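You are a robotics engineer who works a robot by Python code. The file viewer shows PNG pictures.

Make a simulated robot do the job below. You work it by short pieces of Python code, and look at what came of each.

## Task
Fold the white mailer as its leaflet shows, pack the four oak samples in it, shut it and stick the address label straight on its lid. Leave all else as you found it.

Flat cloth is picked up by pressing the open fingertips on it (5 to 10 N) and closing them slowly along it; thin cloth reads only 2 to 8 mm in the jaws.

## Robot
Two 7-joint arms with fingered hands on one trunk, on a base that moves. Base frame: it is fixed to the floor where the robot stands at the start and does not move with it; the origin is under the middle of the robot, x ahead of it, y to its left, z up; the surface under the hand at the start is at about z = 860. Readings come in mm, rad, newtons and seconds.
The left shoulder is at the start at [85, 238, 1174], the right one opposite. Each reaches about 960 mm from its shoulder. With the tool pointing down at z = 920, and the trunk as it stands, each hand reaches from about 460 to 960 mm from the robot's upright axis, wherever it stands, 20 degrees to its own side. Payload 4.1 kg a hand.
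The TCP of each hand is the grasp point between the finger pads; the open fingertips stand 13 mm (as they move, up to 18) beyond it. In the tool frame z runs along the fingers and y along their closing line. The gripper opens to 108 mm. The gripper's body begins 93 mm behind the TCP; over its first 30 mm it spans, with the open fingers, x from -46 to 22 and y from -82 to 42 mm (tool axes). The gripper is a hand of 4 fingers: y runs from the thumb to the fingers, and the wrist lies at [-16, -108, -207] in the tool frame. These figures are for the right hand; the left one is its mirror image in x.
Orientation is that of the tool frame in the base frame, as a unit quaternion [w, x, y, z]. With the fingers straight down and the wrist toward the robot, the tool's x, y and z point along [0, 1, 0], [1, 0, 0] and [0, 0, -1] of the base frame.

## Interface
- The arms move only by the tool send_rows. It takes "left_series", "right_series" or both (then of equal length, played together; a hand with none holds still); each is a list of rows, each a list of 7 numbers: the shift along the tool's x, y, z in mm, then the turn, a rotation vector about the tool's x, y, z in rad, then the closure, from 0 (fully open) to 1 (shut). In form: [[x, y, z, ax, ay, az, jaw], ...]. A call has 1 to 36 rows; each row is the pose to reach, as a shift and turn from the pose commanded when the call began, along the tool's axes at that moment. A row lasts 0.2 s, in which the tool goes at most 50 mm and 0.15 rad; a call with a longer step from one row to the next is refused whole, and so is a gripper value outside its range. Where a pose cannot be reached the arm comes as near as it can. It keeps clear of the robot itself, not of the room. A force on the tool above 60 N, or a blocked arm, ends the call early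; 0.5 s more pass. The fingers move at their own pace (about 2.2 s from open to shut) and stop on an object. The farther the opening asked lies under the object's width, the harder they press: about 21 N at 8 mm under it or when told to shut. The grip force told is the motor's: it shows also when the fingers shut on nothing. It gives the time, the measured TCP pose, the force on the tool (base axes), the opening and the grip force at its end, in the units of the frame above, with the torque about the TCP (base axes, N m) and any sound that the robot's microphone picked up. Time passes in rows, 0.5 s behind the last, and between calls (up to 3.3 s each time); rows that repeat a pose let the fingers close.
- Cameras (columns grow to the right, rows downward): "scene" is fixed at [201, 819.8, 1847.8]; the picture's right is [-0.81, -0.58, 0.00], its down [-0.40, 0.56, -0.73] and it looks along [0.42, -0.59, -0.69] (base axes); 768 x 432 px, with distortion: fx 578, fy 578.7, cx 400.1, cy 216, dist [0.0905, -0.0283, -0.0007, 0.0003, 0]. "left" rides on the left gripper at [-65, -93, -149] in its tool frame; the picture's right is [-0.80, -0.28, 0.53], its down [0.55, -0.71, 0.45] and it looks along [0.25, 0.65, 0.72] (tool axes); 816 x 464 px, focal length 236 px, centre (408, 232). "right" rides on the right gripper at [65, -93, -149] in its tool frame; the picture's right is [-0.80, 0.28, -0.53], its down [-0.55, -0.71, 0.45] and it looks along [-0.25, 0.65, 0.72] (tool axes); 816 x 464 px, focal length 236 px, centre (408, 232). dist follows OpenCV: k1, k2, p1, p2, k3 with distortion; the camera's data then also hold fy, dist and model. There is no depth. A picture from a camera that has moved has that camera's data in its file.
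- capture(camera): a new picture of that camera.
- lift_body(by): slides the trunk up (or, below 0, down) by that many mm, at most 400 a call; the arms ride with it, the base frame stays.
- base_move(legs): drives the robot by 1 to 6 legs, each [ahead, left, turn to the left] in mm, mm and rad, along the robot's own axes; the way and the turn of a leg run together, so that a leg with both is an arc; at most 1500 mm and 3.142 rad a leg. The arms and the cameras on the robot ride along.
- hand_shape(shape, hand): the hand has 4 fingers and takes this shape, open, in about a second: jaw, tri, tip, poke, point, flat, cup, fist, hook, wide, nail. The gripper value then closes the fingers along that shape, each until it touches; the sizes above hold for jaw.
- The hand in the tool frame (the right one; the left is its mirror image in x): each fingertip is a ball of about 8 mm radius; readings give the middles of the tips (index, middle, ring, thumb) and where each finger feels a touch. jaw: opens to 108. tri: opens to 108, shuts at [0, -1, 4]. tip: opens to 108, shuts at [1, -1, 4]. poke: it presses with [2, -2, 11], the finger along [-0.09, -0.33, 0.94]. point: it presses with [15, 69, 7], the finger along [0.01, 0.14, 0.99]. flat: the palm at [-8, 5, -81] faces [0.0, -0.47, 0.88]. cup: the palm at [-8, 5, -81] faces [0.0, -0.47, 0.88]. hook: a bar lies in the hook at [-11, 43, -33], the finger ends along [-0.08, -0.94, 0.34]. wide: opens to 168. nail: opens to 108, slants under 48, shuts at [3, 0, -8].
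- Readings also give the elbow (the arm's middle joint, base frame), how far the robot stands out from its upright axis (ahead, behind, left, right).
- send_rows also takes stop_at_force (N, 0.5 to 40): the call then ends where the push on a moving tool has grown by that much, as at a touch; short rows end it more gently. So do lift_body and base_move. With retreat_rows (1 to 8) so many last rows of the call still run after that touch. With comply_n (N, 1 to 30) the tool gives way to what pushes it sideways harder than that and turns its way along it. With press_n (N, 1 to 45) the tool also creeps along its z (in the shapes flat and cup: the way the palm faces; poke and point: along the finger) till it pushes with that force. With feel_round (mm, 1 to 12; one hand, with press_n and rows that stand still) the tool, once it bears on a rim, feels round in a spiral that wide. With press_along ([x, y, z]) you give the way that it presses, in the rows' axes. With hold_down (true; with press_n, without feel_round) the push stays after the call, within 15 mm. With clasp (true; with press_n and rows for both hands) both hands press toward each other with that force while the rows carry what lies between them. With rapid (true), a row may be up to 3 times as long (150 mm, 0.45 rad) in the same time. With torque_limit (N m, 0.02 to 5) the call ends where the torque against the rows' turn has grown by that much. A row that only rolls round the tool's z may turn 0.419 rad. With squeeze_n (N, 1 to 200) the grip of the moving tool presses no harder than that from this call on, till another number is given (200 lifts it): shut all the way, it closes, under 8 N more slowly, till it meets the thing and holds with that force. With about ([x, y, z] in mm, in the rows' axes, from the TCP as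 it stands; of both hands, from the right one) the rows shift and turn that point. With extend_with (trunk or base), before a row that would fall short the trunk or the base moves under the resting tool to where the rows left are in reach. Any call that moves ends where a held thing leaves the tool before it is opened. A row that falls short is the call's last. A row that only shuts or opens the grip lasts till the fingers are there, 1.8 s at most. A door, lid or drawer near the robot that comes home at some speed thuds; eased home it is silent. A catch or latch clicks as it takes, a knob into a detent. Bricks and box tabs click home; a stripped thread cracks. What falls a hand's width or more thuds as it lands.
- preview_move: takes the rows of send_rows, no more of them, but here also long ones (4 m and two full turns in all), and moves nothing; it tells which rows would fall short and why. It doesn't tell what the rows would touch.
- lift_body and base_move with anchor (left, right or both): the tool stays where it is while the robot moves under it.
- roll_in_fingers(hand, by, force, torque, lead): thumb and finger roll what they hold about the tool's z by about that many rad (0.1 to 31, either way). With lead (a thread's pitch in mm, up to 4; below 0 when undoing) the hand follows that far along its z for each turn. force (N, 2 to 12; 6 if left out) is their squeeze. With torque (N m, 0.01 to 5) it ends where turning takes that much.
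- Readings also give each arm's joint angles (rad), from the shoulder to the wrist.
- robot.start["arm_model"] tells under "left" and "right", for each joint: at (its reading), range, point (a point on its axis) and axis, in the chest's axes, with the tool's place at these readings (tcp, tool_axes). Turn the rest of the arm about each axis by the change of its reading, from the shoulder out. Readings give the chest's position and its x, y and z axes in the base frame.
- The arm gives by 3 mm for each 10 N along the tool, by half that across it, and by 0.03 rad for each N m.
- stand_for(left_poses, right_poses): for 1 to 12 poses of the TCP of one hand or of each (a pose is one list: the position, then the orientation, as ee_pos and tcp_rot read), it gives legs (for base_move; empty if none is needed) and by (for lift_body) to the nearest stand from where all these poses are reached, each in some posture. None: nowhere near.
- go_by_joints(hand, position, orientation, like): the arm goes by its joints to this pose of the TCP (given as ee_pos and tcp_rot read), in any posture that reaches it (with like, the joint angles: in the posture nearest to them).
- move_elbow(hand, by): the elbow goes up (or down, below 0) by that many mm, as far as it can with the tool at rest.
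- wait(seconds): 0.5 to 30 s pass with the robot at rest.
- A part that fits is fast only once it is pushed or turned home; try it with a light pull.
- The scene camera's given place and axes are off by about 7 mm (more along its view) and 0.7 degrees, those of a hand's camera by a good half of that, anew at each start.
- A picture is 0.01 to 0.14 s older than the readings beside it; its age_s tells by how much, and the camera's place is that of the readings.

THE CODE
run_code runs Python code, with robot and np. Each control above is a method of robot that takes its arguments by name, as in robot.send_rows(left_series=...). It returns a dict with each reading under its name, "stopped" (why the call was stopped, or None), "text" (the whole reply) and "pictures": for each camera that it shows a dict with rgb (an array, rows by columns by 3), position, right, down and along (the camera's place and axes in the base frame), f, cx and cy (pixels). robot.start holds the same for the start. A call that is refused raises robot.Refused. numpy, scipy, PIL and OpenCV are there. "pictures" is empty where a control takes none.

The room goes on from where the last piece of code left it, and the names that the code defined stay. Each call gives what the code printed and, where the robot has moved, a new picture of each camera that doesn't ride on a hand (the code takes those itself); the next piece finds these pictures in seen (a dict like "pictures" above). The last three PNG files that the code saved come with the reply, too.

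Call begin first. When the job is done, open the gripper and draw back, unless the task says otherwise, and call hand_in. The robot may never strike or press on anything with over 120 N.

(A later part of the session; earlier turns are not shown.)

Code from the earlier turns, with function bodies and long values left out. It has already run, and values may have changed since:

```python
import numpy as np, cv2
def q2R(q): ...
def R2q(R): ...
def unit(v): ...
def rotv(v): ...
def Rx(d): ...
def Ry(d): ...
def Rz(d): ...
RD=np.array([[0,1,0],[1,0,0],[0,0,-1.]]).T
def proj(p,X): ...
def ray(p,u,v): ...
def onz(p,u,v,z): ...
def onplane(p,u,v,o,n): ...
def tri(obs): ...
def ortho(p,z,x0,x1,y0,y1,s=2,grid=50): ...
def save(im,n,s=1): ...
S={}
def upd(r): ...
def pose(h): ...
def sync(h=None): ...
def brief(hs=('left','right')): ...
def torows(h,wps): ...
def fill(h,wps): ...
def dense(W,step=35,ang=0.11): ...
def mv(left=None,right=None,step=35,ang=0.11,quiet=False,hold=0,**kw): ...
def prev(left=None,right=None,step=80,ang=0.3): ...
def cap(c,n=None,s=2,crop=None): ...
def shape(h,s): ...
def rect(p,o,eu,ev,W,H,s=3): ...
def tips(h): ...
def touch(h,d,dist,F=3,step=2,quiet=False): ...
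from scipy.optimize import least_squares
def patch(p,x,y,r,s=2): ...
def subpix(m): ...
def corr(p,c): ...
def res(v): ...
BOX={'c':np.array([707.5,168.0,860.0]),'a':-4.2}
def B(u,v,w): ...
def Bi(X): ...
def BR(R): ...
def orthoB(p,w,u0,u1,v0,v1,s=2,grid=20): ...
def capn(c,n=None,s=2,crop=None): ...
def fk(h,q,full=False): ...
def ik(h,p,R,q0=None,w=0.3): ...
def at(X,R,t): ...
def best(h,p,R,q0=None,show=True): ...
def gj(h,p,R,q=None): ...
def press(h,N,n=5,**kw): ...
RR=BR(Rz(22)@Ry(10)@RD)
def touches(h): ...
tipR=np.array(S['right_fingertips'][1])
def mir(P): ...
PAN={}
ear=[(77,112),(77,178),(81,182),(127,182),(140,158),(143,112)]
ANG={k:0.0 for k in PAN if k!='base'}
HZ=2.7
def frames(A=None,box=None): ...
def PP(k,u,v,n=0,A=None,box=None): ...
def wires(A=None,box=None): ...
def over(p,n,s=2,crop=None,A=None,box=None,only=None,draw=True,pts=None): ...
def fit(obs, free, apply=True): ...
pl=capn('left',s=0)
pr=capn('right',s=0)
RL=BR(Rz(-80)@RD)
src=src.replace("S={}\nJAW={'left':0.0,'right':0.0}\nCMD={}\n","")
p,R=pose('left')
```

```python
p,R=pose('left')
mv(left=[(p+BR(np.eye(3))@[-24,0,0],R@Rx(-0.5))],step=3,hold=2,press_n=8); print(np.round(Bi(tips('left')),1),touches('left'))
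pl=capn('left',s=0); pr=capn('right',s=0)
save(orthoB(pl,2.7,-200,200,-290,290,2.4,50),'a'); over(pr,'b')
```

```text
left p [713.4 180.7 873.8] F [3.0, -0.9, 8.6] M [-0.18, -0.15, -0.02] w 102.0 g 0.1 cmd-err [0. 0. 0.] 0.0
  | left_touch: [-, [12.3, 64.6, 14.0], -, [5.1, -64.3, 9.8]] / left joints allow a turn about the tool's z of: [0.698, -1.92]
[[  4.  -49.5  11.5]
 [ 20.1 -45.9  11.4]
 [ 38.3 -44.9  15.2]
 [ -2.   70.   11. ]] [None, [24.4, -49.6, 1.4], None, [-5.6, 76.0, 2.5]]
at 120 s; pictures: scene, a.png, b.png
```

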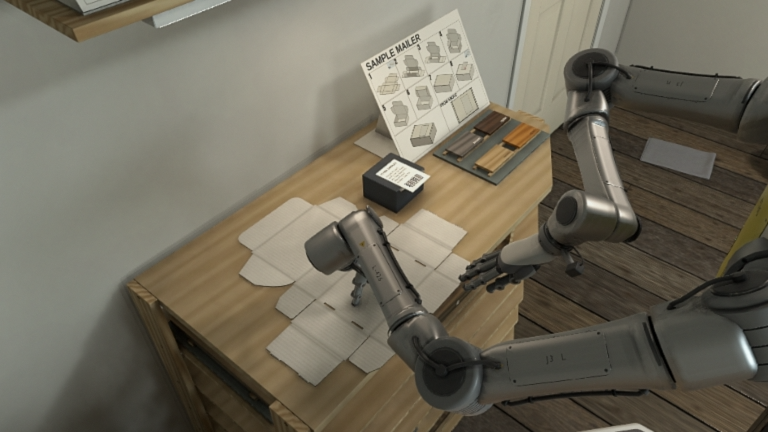

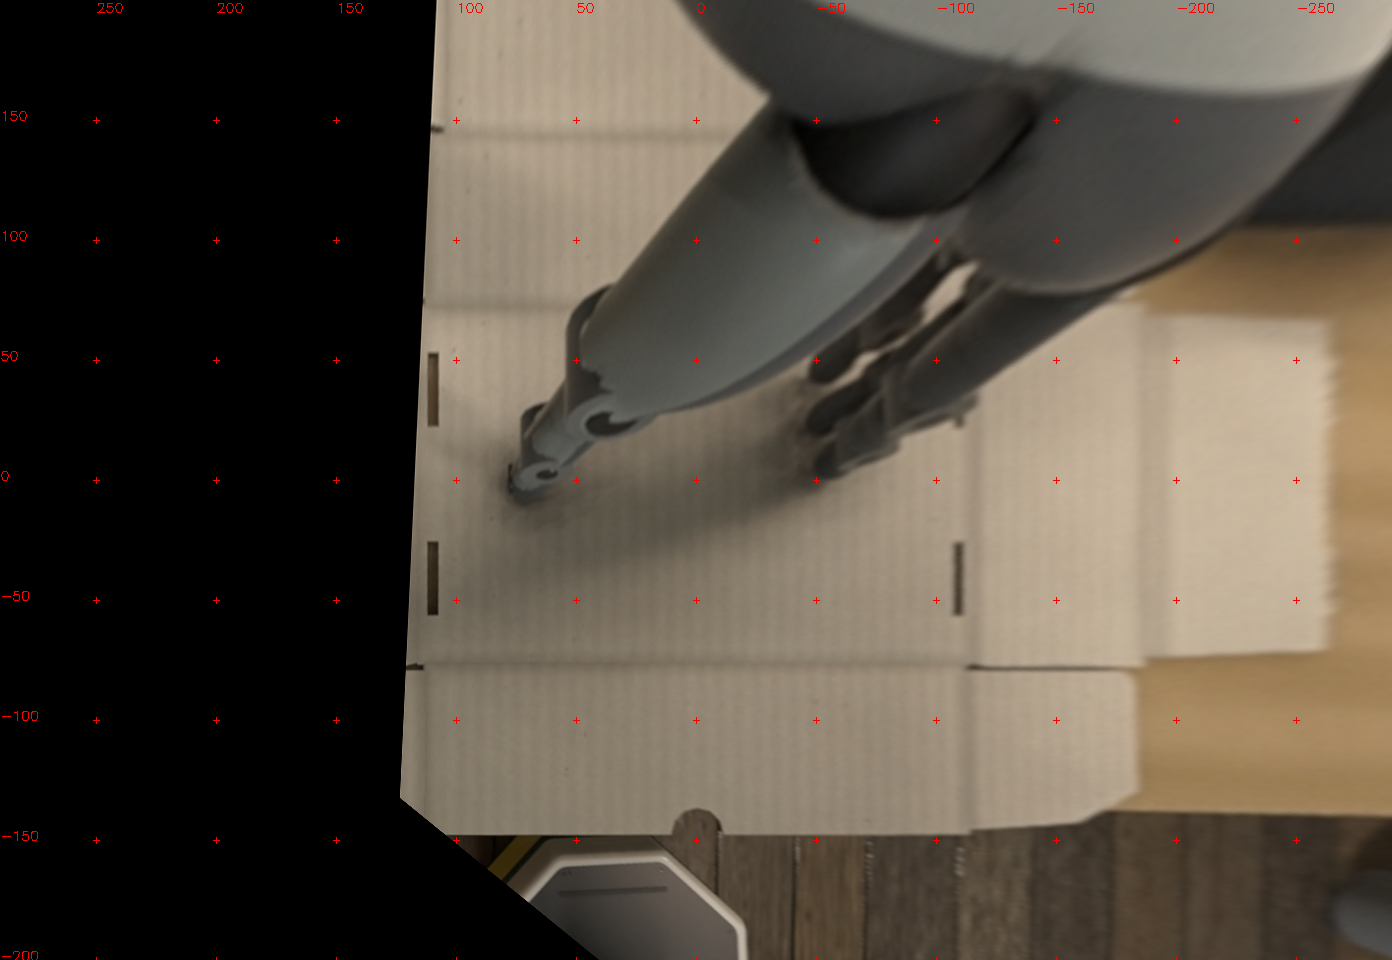

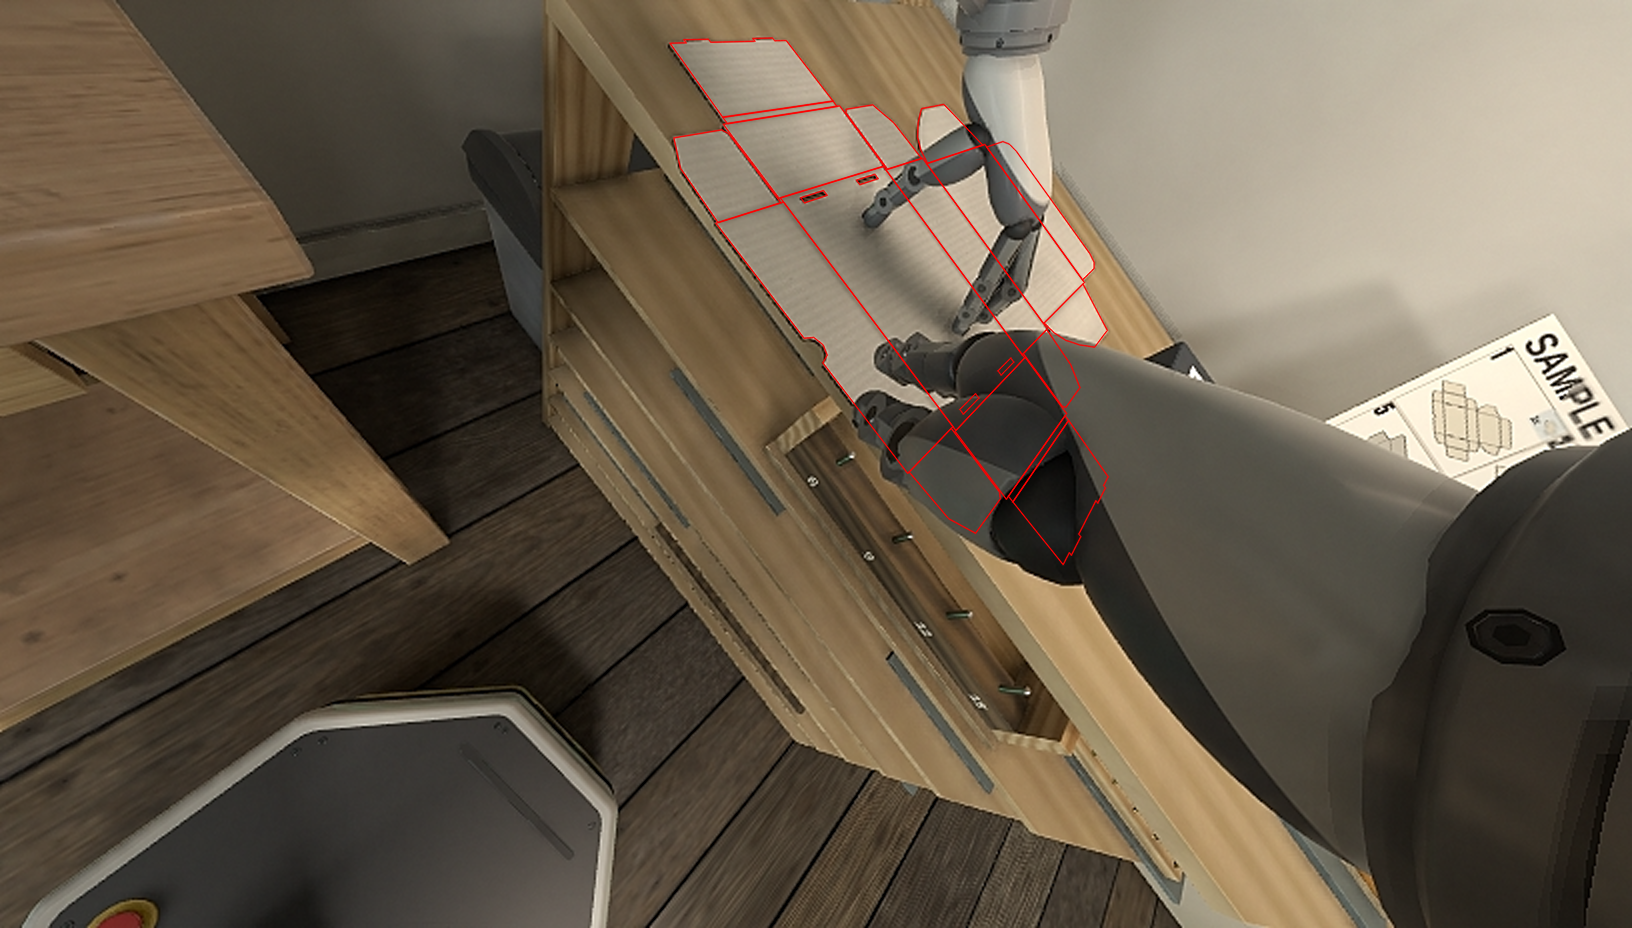

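```python
BOX['c']=B(-2.3,0.3,0)
press('left',18,5,hold_down=True)
RR=BR(Rz(20)@Ry(2)@RD)
tipR=np.array(S['right_fingertips'][1])
prev(right=[at(B(-170,-45,20),RR,tipR),at(B(-170,-45,-22),RR,tipR)])
mv(right=[at(B(-170,-45,20),RR,tipR),at(B(-170,-45,-22),RR,tipR)],step=20,hold=1)
print(np.round(Bi(tips('right')),1))
mv(right=[at(B(-144,-45,-22),RR,tipR)],step=5,stop_at_force=3)
print(np.round(Bi(tips('right')),1),touches('right'))
```

```text
left p [714.4 179.5 873.8] F [0.3, 0.2, 18.4] M [-0.08, -0.17, 0.02] w 101.9 g 0.1 cmd-err [0. 0. 0.] 0.0
  | left_touch: [-, [9.9, 63.1, 11.6], -, [3.9, -65.5, 9.2]] / left joints allow a turn about the tool's z of: [0.698, -1.745]
every row is in reach
right fingertips at the last pose, as now bent (base frame): [[517.0, 150.0, 840.0], [538.0, 132.0, 838.0], [535.0, 107.0, 843.0], [471.0, 138.0, 849.0]]
right p [423.5 108.6 820. ] F [-0.2, 0.8, 0.0] M [-0.01, -0.02, -0.03] w 0.1 g 0.1 cmd-err [-0.1  1.4  1. ] 0.005
  | left_touch: [-, [9.4, 64.4, 12.5], -, [4.2, -65.5, 8.1]] / right joints allow a turn about the tool's z of: [1.222, -3.84]
[[-191.4  -28.8  -20.2]
 [-169.7  -46.6  -23.5]
 [-171.4  -72.1  -17.6]
 [-237.4  -42.9  -11.7]]
right p [450.5 108.5 821.8] F [0.0, 0.0, 0.7] M [0.0, -0.01, -0.01] w 0.1 g 0.1 cmd-err [-1.1  0.2 -0.8] 0.004
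  | left_touch: [-, [10.1, 63.8, 13.3], -, [4.0, -64.8, 9.0]] / right joints allow a turn about the tool's z of: [1.396, -3.84]
[[-164.6  -27.5  -17.7]
 [-142.9  -45.2  -21. ]
 [-144.5  -70.8  -15.3]
 [-210.6  -41.7   -9.5]] None
at 125 s; pictures: scene
```

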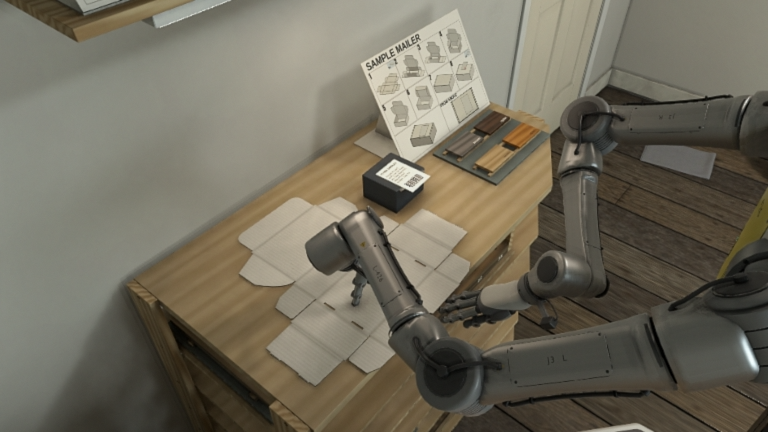

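```python
def FB(h): return np.round(np.array(S[h+'_force'])@Rz(BOX['a']),1)
def stage(h,wps,i=0,step=4,lim=12,**kw):
    for w in wps:
        r=mv(**{h:[w]},step=step,quiet=True,hold=2,**kw)
        print('tip',np.round(Bi(tips(h)[i]),1),'F',FB(h),'M',S[h+'_moment'],touches(h),r['stopped'] or '')
        if r['stopped'] or np.linalg.norm(S[h+'_force'])>lim: return False
    return True
pts=[(-143.5,-8),(-143,0),(-140,7),(-134,12),(-126,15)]
stage('right',[at(B(u,-45,w),RR,tipR) for u,w in pts],1)
pl=capn('left',s=0); over(pl,'a',A={'F':22}); brief()
```

```text
tip [-145.4  -45.7   -7.8] F [-0.5 -1.5 -0.9] M [0.02, 0.06, -0.02] [None, None, [-144.7, -72.4, 4.2], None] 
tip [-144.7  -45.1   -1.7] F [-2.8  0.7 -3. ] M [0.02, 0.19, -0.04] [None, None, [-143.4, -71.2, 10.3], None] 
tip [-143.2  -43.8    4.3] F [-2.9  1.2 -2.7] M [0.02, 0.23, 0.06] [None, [-142.4, -46.2, 16.5], [-143.3, -69.3, 16.1], None] 
tip [-136.4  -46.1   11. ] F [-5.5 -1.2 -2.2] M [0.01, -0.01, -0.16] [None, None, [-134.4, -72.3, 28.9], None] 
tip [-128.3  -45.    14.8] F [-6.3  1.3 -1.9] M [0.01, -0.06, -0.03] [None, None, [-132.0, -72.4, 35.0], None] 
left p [713.5 179.9 873.9] F [4.5, -3.1, 16.4] M [-0.02, -0.19, 0.06] w 102.0 g 0.1 cmd-err [ 0.9 -0.4 -0.1] 0.004
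right p [465.4 108.5 858.8] F [-6.2, 1.6, -1.9] M [0.01, -0.06, -0.03] w 0.1 g 0.0 cmd-err [ 1.9 -0.7 -0.8] 0.007
  | left_touch: [-, [9.8, 66.3, 11.9], -, [3.5, -65.6, 9.0]] / right_touch: [-, -, [-36.7, 101.0, -40.5], -] / right joints allow a turn about the tool's z of: [1.396, -3.665]
at 132 s; pictures: scene, a.png
```

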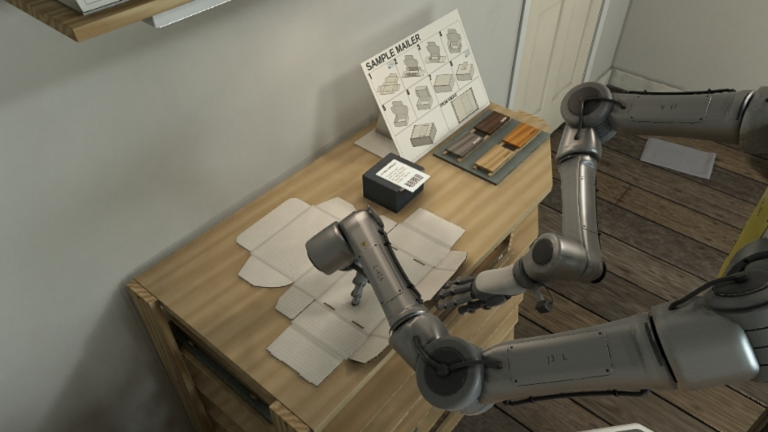

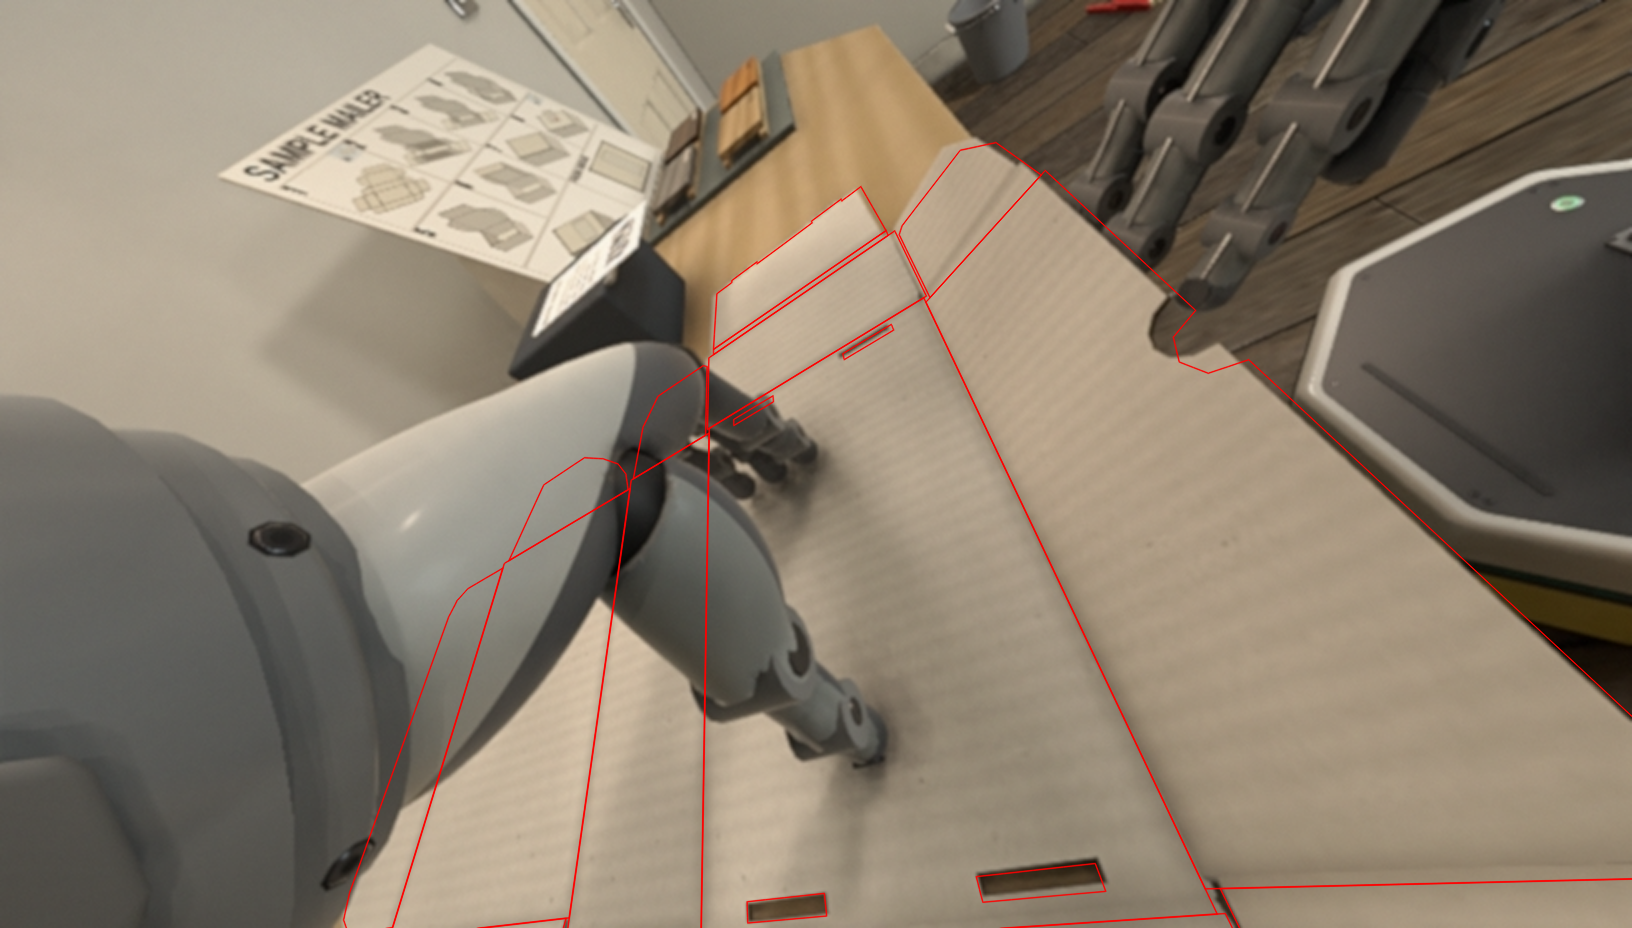

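```python
def arcF(th,r=53,v=-45): return B(-74-r*np.cos(np.radians(th)),v,2+r*np.sin(np.radians(th)))
stage('right',[at(arcF(t),RR,tipR) for t in (25,40,55,70,85)],1)
pl=capn('left',s=0); over(pl,'a',A={'F':95}); brief()
```

```text
tip [-125.8  -45.8   24.3] F [-2.7  1.4 -3.7] M [-0.04, 0.22, 0.15] [None, None, [-128.0, -73.5, 45.3], None] 
tip [-117.4  -45.3   34.3] F [-2.1  0.1 -2.7] M [0.0, 0.26, 0.14] [None, None, [-120.9, -72.7, 51.9], None] 
tip [-107.1  -45.2   43. ] F [-2.8  0.4 -3.6] M [0.0, 0.37, 0.04] [None, [-101.5, -46.8, 50.0], [-99.6, -72.7, 45.8], None] 
tip [-93.7 -44.5  51. ] F [-2.4 -0.1 -2.7] M [-0.02, 0.23, 0.03] [None, None, [-82.4, -69.9, 61.5], None] 
tip [-80.9 -44.9  54.2] F [-4. -1.  0.] M [0.03, -0.1, -0.02] [None, [-71.6, -44.9, 52.8], [-72.1, -70.3, 61.3], None] 
left p [714.  180.5 874.5] F [3.3, -3.3, 18.3] M [-0.14, -0.19, 0.0] w 102.2 g 0.1 cmd-err [ 0.4 -1.  -0.7] 0.003
right p [513.4 106.5 898.7] F [-4.0, -0.8, 0.0] M [0.03, -0.1, -0.02] w 0.1 g 0.1 cmd-err [ 1.2 -1.1 -0.9] 0.002
  | left_touch: [-, [9.9, 64.5, 11.8], -, [3.8, -66.7, 9.3]] / right_touch: [-, [-15.6, 122.9, -18.5], [-39.3, 113.4, -26.6], -] / right joints allow a turn about the tool's z of: [1.571, -4.014]
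at 139 s; pictures: scene, a.png
```

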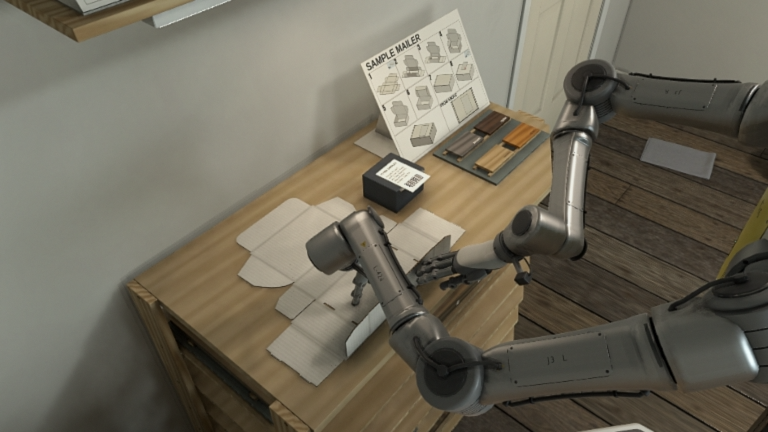

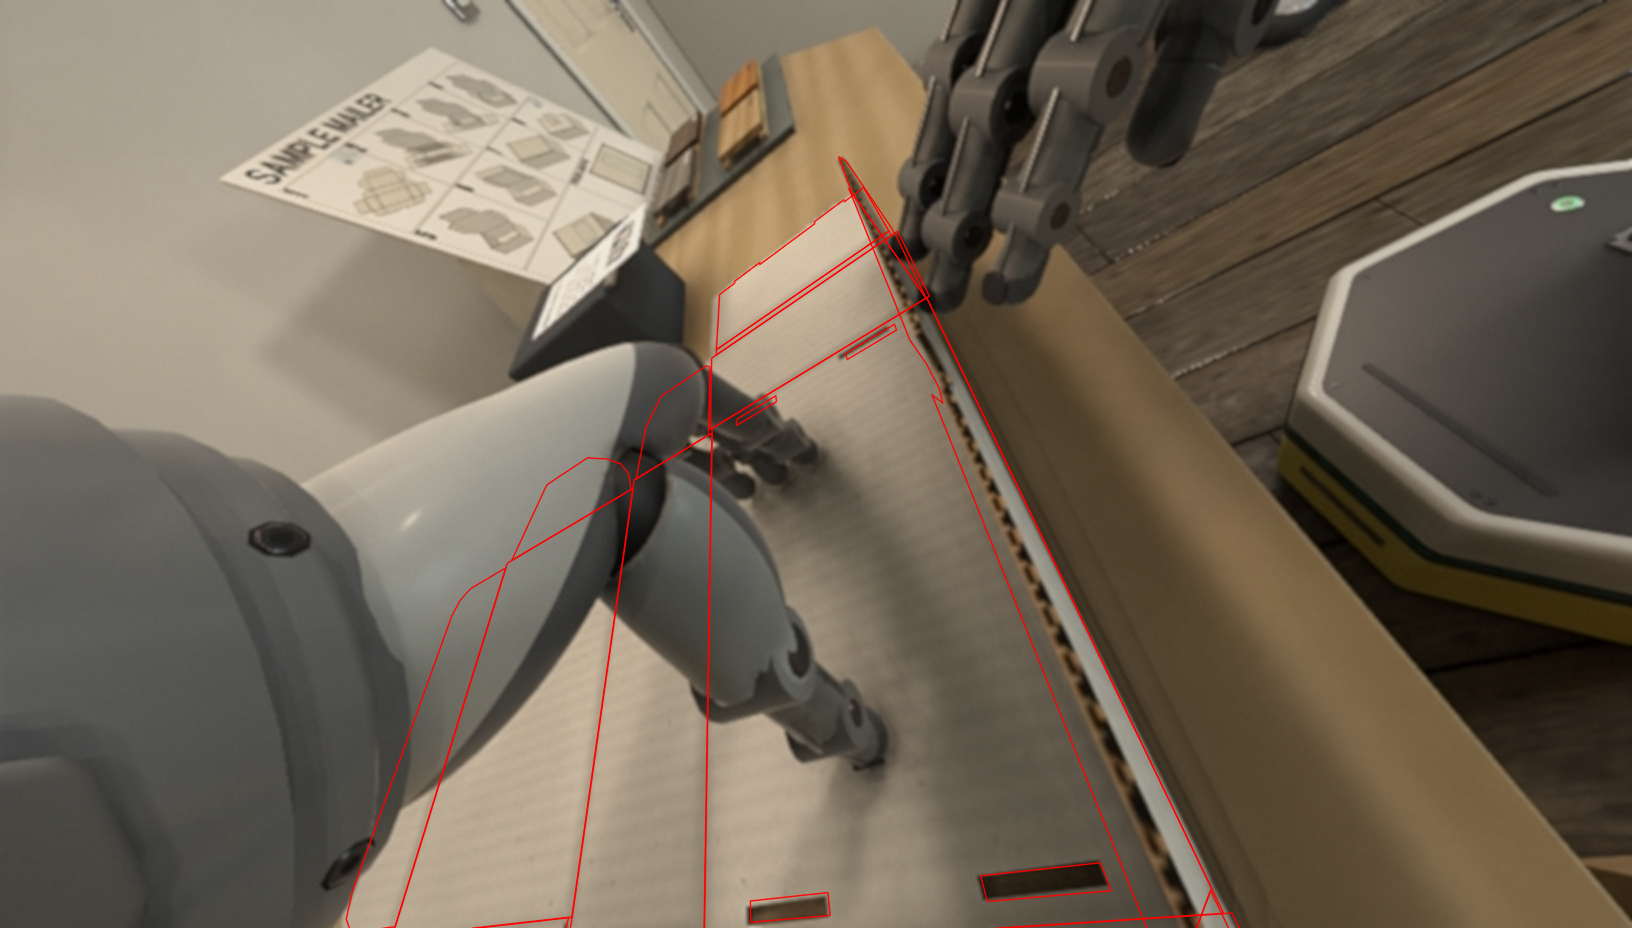

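```python
stage('right',[at(arcF(t),RR,tipR) for t in (75,65,55,40)],1)
mv(right=[at(B(-150,-45,50),RR,tipR)],step=10,quiet=True)
pl=capn('left',s=0); over(pl,'a',A={'F':70}); pr=capn('right',s=0); over(pr,'b',A={'F':70})
```

```text
tip [-90.3 -44.3  53.3] F [-2.4  0.3  0.4] M [0.02, -0.07, 0.04] [None, [-81.4, -44.4, 52.0], [-81.7, -71.5, 57.7], None] 
tip [-99.3 -43.9  48.6] F [-1.2 -0.9 -0.7] M [0.0, -0.03, -0.02] [None, None, [-90.0, -71.8, 52.0], None] 
tip [-106.4  -44.7   43.7] F [-0.9 -0.6 -0.3] M [0.03, 0.02, -0.03] [None, None, [-102.1, -73.8, 55.4], None] 
tip [-116.2  -44.5   34.6] F [-0.1  0.4  0. ] M [0.02, 0.0, 0.0] None
at 146 s; pictures: scene, a.png, b.png
```

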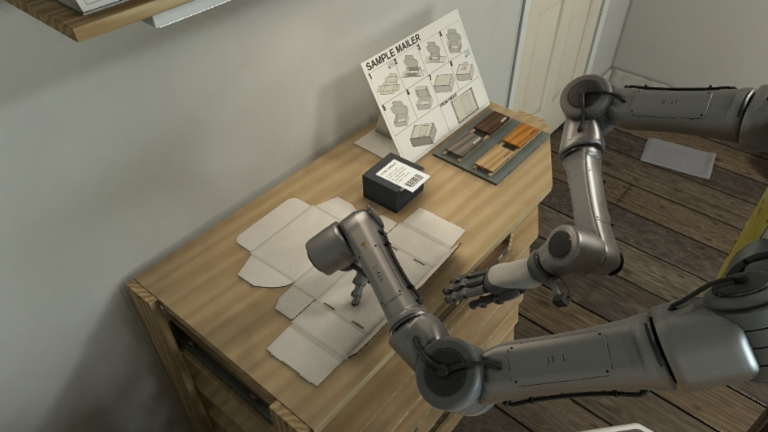

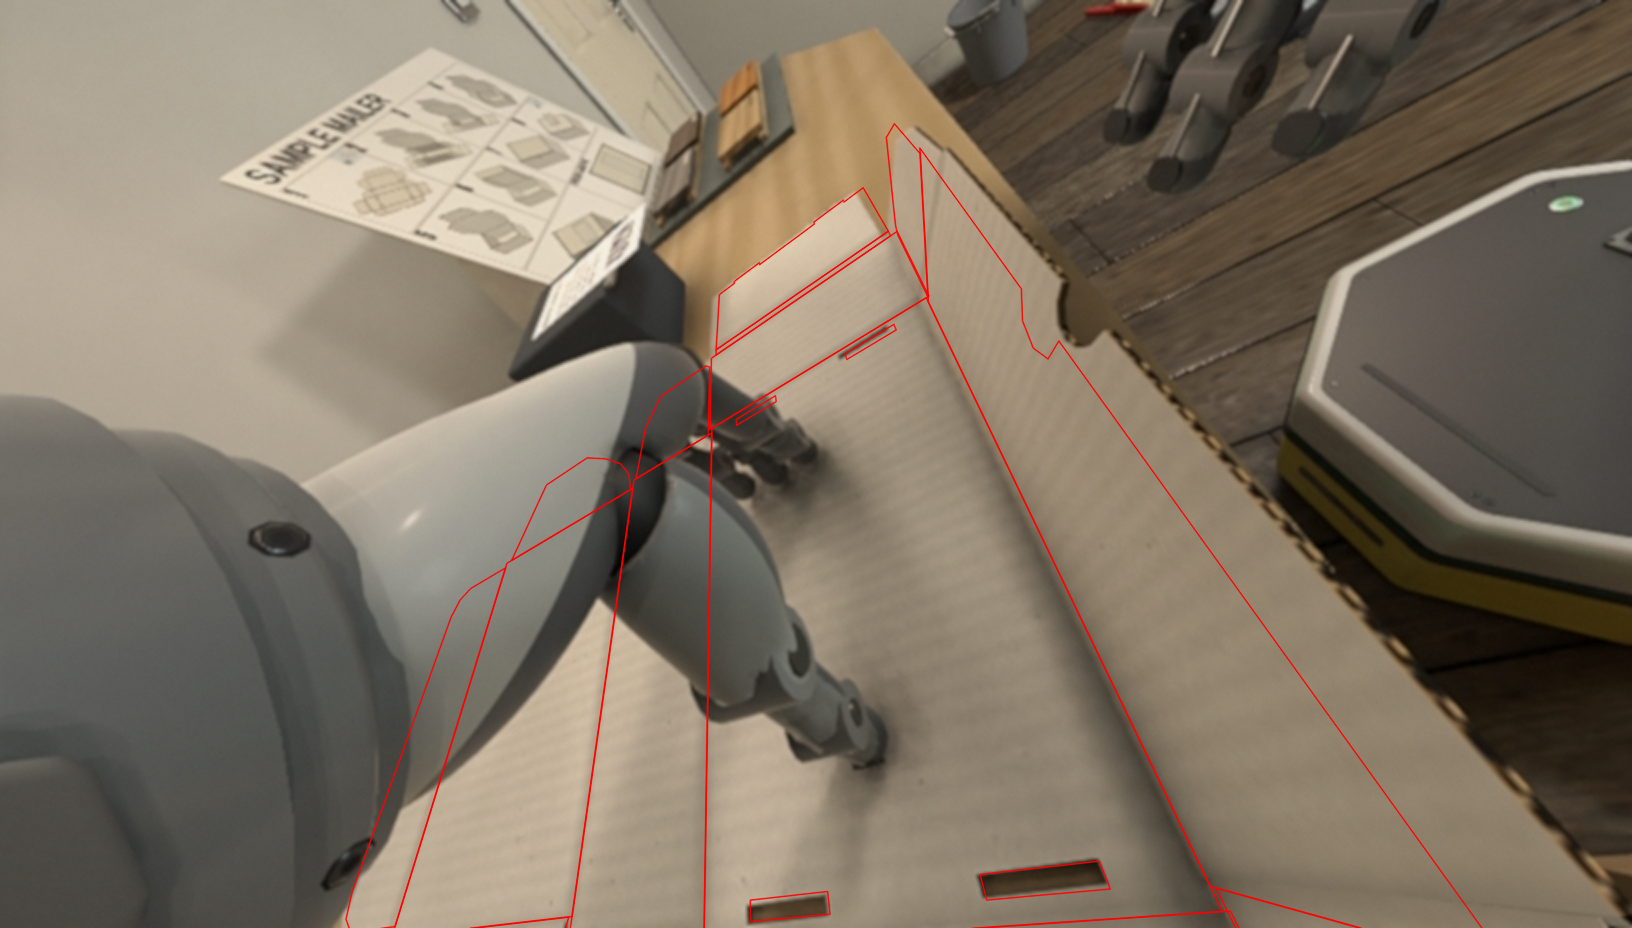

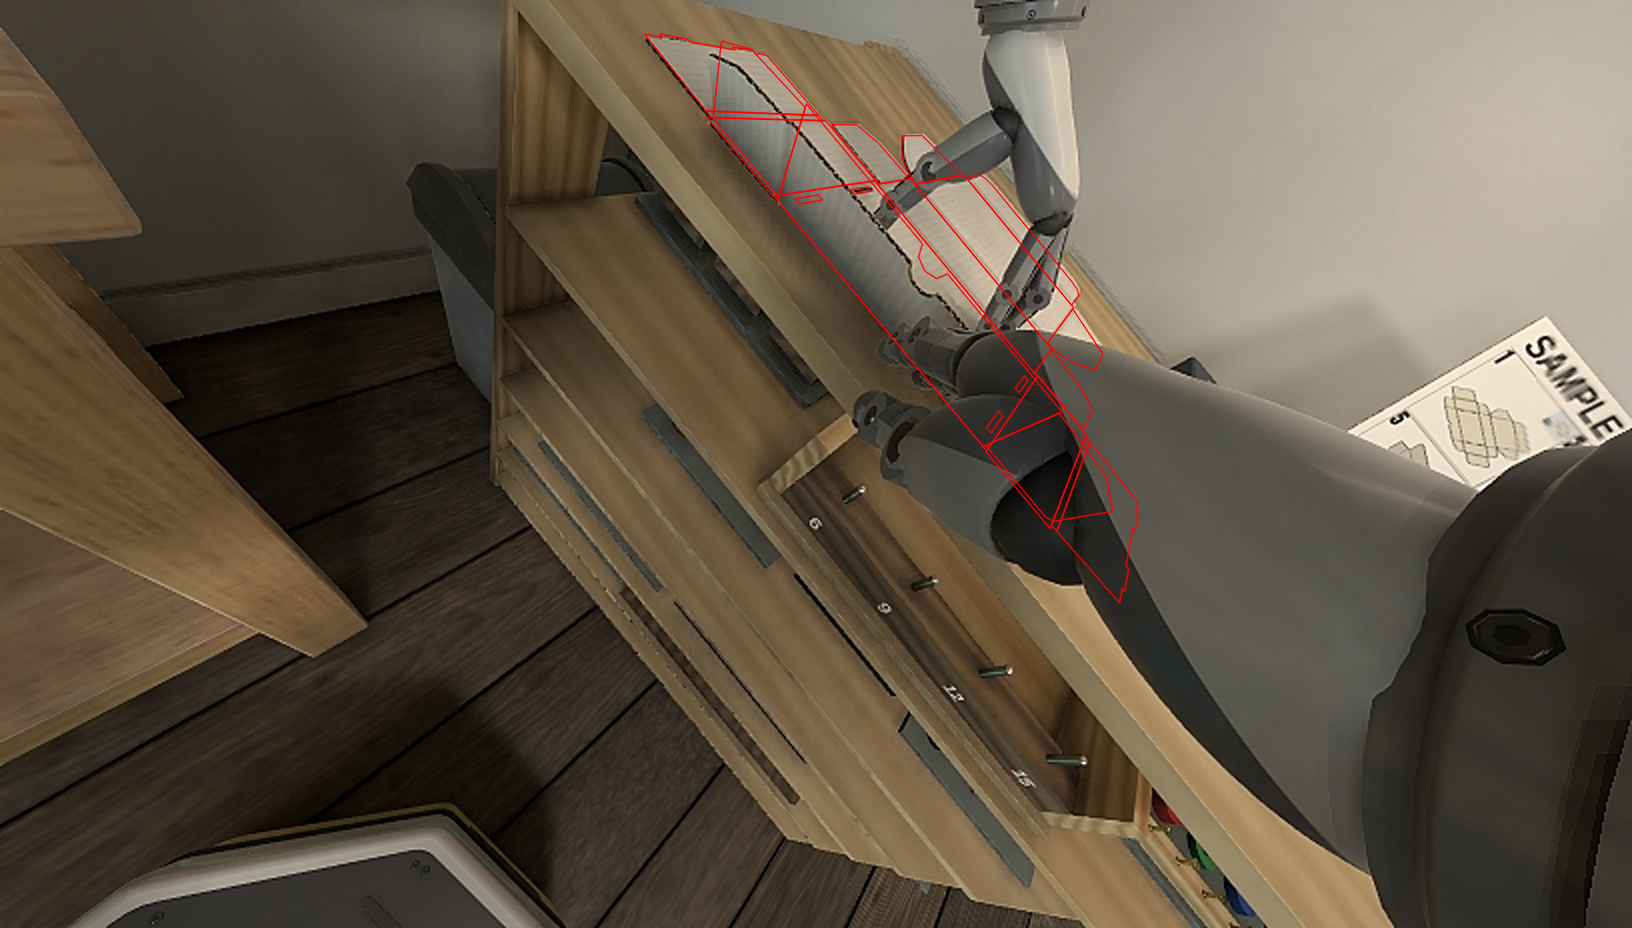

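```python
def scanang(p,k,u,v,px,py,rng=(-20,200)):
    th=np.arange(*rng,0.5); d=[np.linalg.norm(proj(p,PP(k,u,v,0,{k:t}))[0]-[px,py]) for t in th]; i=int(np.argmin(d)); return th[i],round(d[i],1)
print(scanang(pl,'F',-145,11,1106/2,333/2),scanang(pl,'F',-145,-11,1060/2,283/2))
upd(robot.wait(seconds=15))
pl2=capn('left',s=0); 
a=over(pl,None,3,(440,60,700,260),A={'F':58}); b=over(pl2,None,3,(440,60,700,260),A={'F':58}); save(np.hstack([a,b]),'a')
```

```text
(np.float64(61.0), np.float64(1.6)) (np.float64(62.0), np.float64(1.9))
at 161 s; pictures: scene, a.png
```

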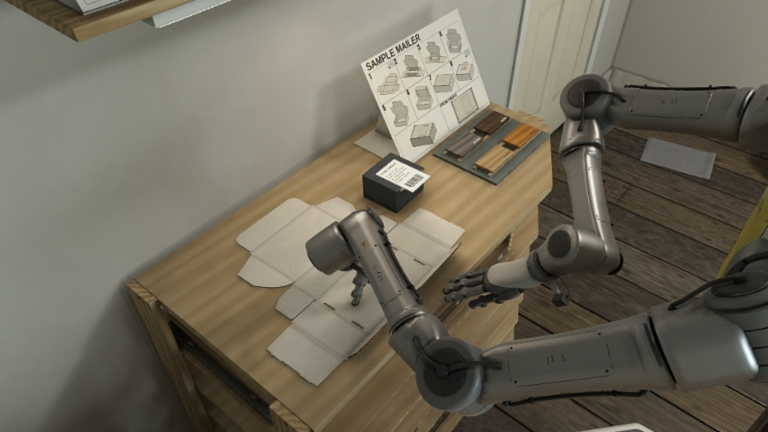

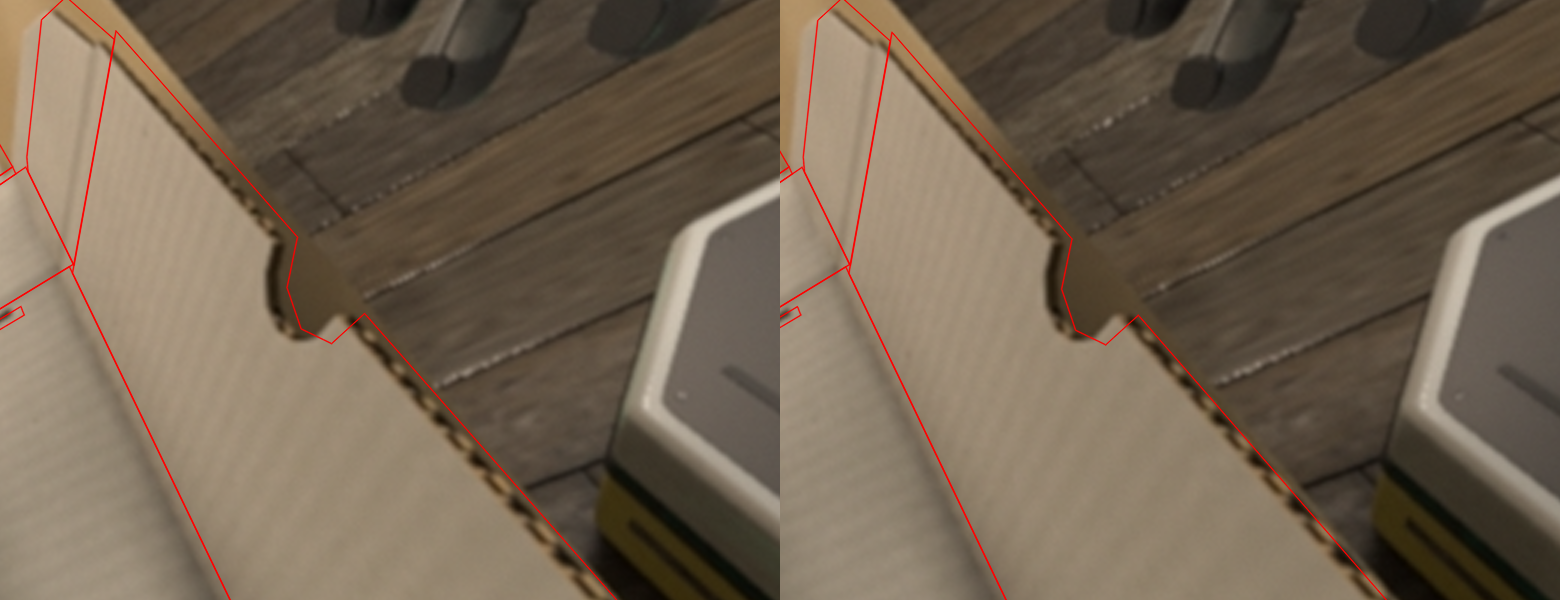

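```python
ANG['F']=60
mv(left=[(pose('left')[0]+[0,0,30],)],step=10,quiet=True)
mv(left=[(B(0,40,170),BR(Rz(-80)@RD))],quiet=True)
shape('left','nail')
mv(right=[(B(-190,-110,110),BR(Rz(10)@Ry(-15)@RD))],quiet=True)
shape('right','jaw')
ims=[]
for j in (0.3,0.56,0.7,0.85):
    mv(left=[(None,None,j)],hold=4,quiet=True); print(j,S['left_width'],S['left_fingertips'])
    pr=capn('right',s=0); c=proj(pr,pose('left')[0]+[0,0,30])[0].astype(int); print(c)
    ims.append(over(pr,None,4,(c[0]-95,max(0,c[1]-75),c[0]+95,max(0,c[1]-75)+150),draw=False,pts=tips('left')[[0,3]]))
save(np.vstack([np.hstack(ims[:2]),np.hstack(ims[2:])]),'a')
```

```text
left nail [[0.2, 61.1, 1.6], [8.9, -2.9, -45.6], [27.6, -8.1, -53.4], [7.2, -60.3, 2.0]] None
right jaw [[8.5, 64.0, 3.6], [-10.1, 64.9, 3.7], [-28.1, 68.8, -1.3], [-5.9, -54.7, 3.5]] None
0.3 74.7 [[0.3, 45.3, 4.9], [10.1, -4.0, -51.0], [27.3, -6.7, -59.6], [4.9, -44.4, 1.9]]
[400  56]
0.56 47.5 [[0.2, 31.1, -8.1], [10.1, -4.0, -51.0], [26.4, -8.2, -60.6], [2.0, -31.6, -8.8]]
[400  56]
0.7 32.9 [[-1.4, 24.2, -7.2], [10.1, -4.0, -51.0], [26.4, -8.2, -60.6], [0.1, -25.5, -8.7]]
[400  56]
0.85 15.5 [[-2.6, 16.6, -6.8], [9.5, -4.6, -50.6], [26.4, -8.2, -60.6], [-0.1, -15.3, -9.4]]
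[400  56]
at 176 s; pictures: scene, a.png
```

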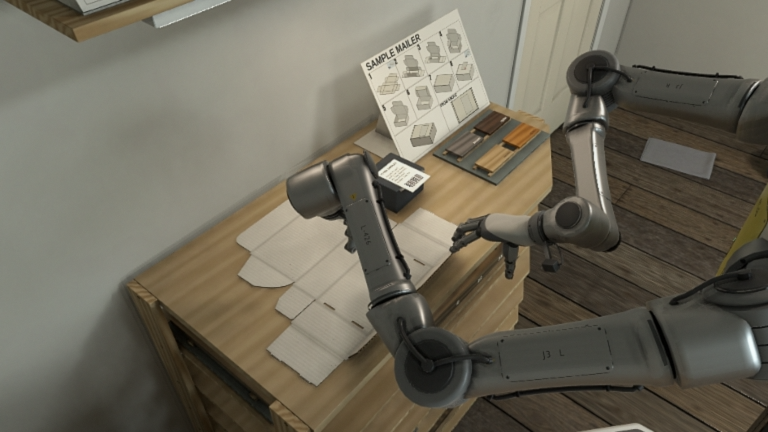

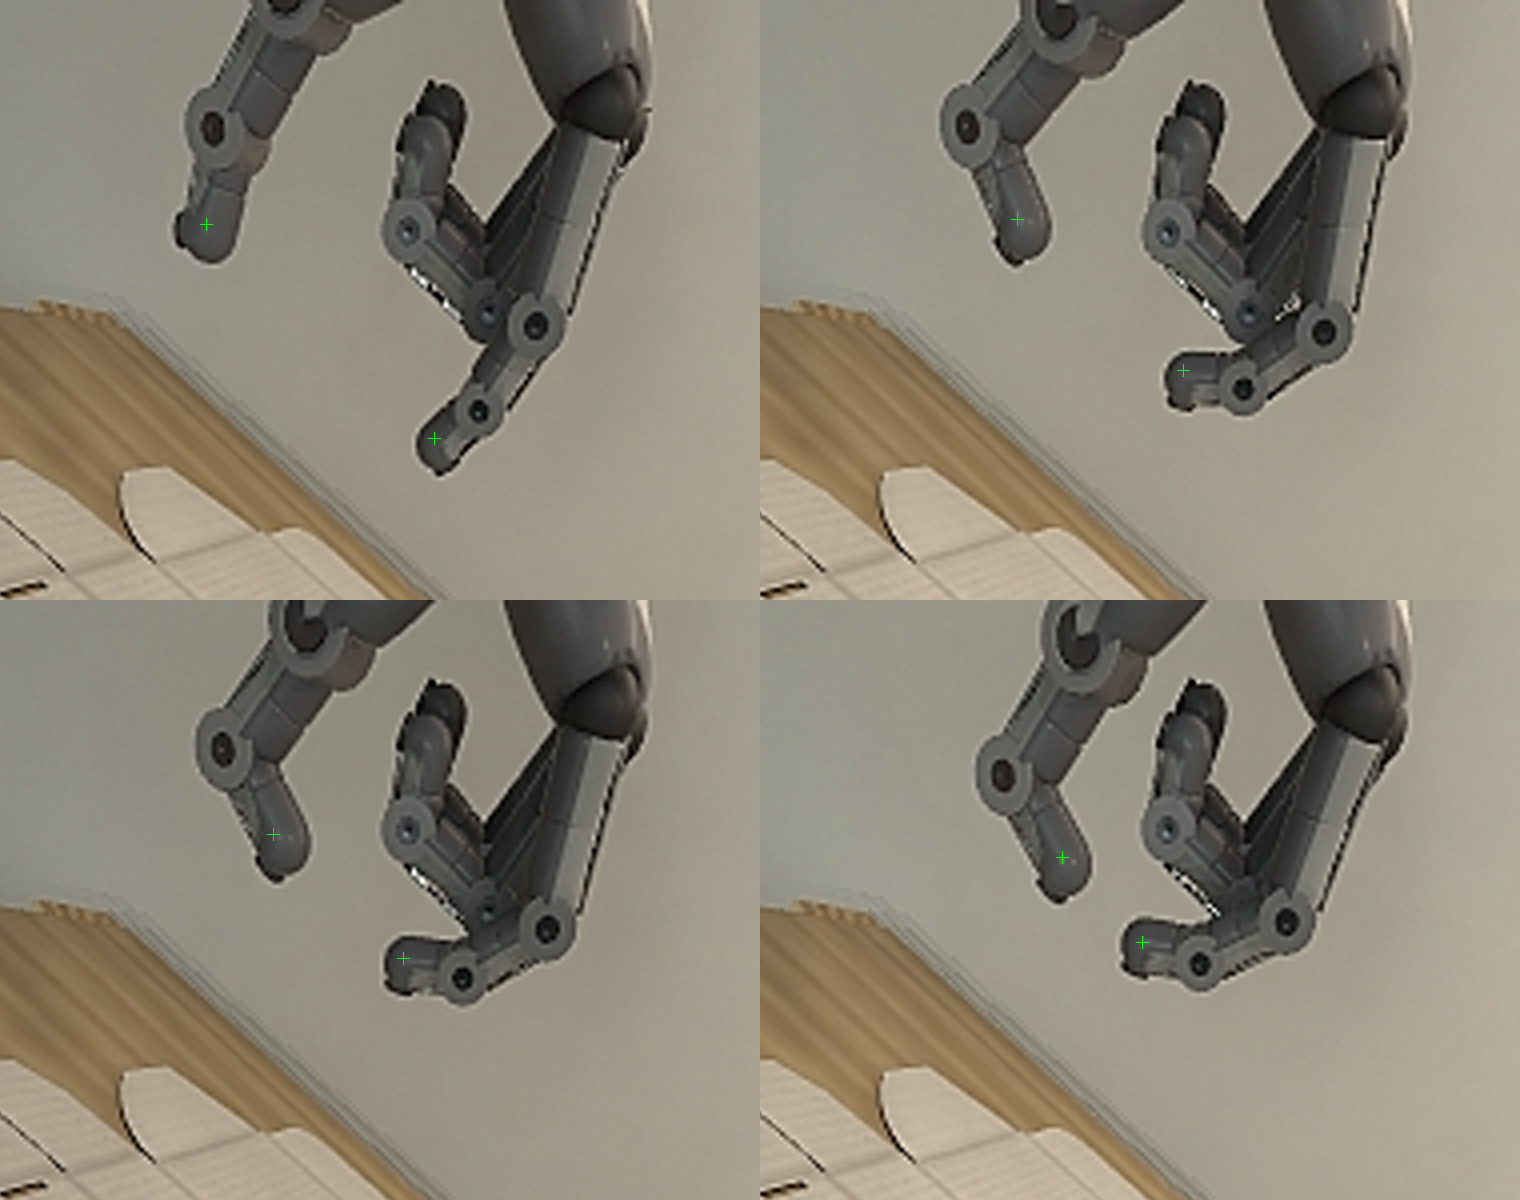

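```python
mv(left=[(None,None,0)],hold=3,quiet=True); shape('left','jaw')
RL=BR(Rz(-85)@RD@Rx(-1.0))
mv(left=[(B(32,10,60),RL),(B(32,10,22),RL)],hold=1)
press('left',18,8,hold_down=True); print(np.round(Bi(tips('left')),1),touches('left'))
mv(right=[(B(-250,-90,90),RR)],quiet=True); shape('right','flat'); upd(robot.wait(seconds=1))
RR=BR(Rz(20)@Ry(5)@RD); tipR=np.array(S['right_fingertips'][1]); print(tipR)
mv(right=[at(B(-140,-35,45),RR,tipR)],step=20,hold=1)
stage('right',[at(arcF(t,53,-35),RR,tipR) for t in (55,85,100,113)],1)
pl=capn('left',s=0); over(pl,'a',A={'F':122}); 
```

```text
left jaw [[-7.7, 59.1, 5.2], [10.6, 57.5, 3.9], [28.2, 54.0, 1.6], [6.5, -60.6, 2.4]] None
left p [741.  177.1 880.3] F [-0.3, -0.6, 0.5] M [-0.01, 0.0, 0.01] w 105.3 g 0.0 cmd-err [1.2 0.4 1.7] 0.007
  | left joints allow a turn about the tool's z of: [0.349, -1.92]
left p [743.  175.9 873.2] F [-3.3, 4.0, 17.5] M [-0.66, -0.17, -0.01] w 103.3 g 0.0 cmd-err [0. 0. 0.] 0.0
  | left_touch: [-, [10.1, 63.3, 13.1], -, [7.0, -62.1, 7.6]] / left joints allow a turn about the tool's z of: [0.175, -1.92]
[[ 28.1 -53.6  13. ]
 [ 47.1 -51.8  11.2]
 [ 65.  -51.   15.3]
 [ 36.   71.2   8.9]] [None, [48.4, -54.1, 2.2], None, [34.6, 70.7, 3.7]]
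right flat [[11.4, 98.8, -21.5], [-11.9, 112.4, -18.0], [-34.1, 102.5, -22.9], [12.9, 47.9, -23.5]] None
[-10.6 114.8 -21. ]
right p [454.4 115.4 892.8] F [-0.6, 0.9, -1.0] M [-0.04, -0.05, -0.03] w 0.0 g 0.1 cmd-err [-0.4  1.8  1.3] 0.009
  | left_touch: [-, [9.3, 63.6, 12.1], -, [4.9, -66.2, 9.3]] / right joints allow a turn about the tool's z of: [1.222, -3.491]
tip [-105.7  -36.7   42.3] F [-0.   0.1 -0.6] M [0.02, 0.0, -0.04] None 
tip [-83.8 -37.1  50.8] F [-3.6 -0.6 -0.6] M [-0.02, 0.0, 0.01] [None, None, [-71.6, -64.3, 57.5], None] 
tip [-68.7 -37.8  49.9] F [-3.6 -1.   0.3] M [0.0, -0.02, -0.03] [None, [-58.8, -39.3, 49.8], [-56.5, -64.7, 59.7], None] 
tip [-55.5 -34.6  53.3] F [-4.1 -0.3  1.3] M [0.01, -0.2, 0.11] [None, [-45.2, -36.3, 50.8], None, None]
at 198 s; pictures: scene, a.png
```

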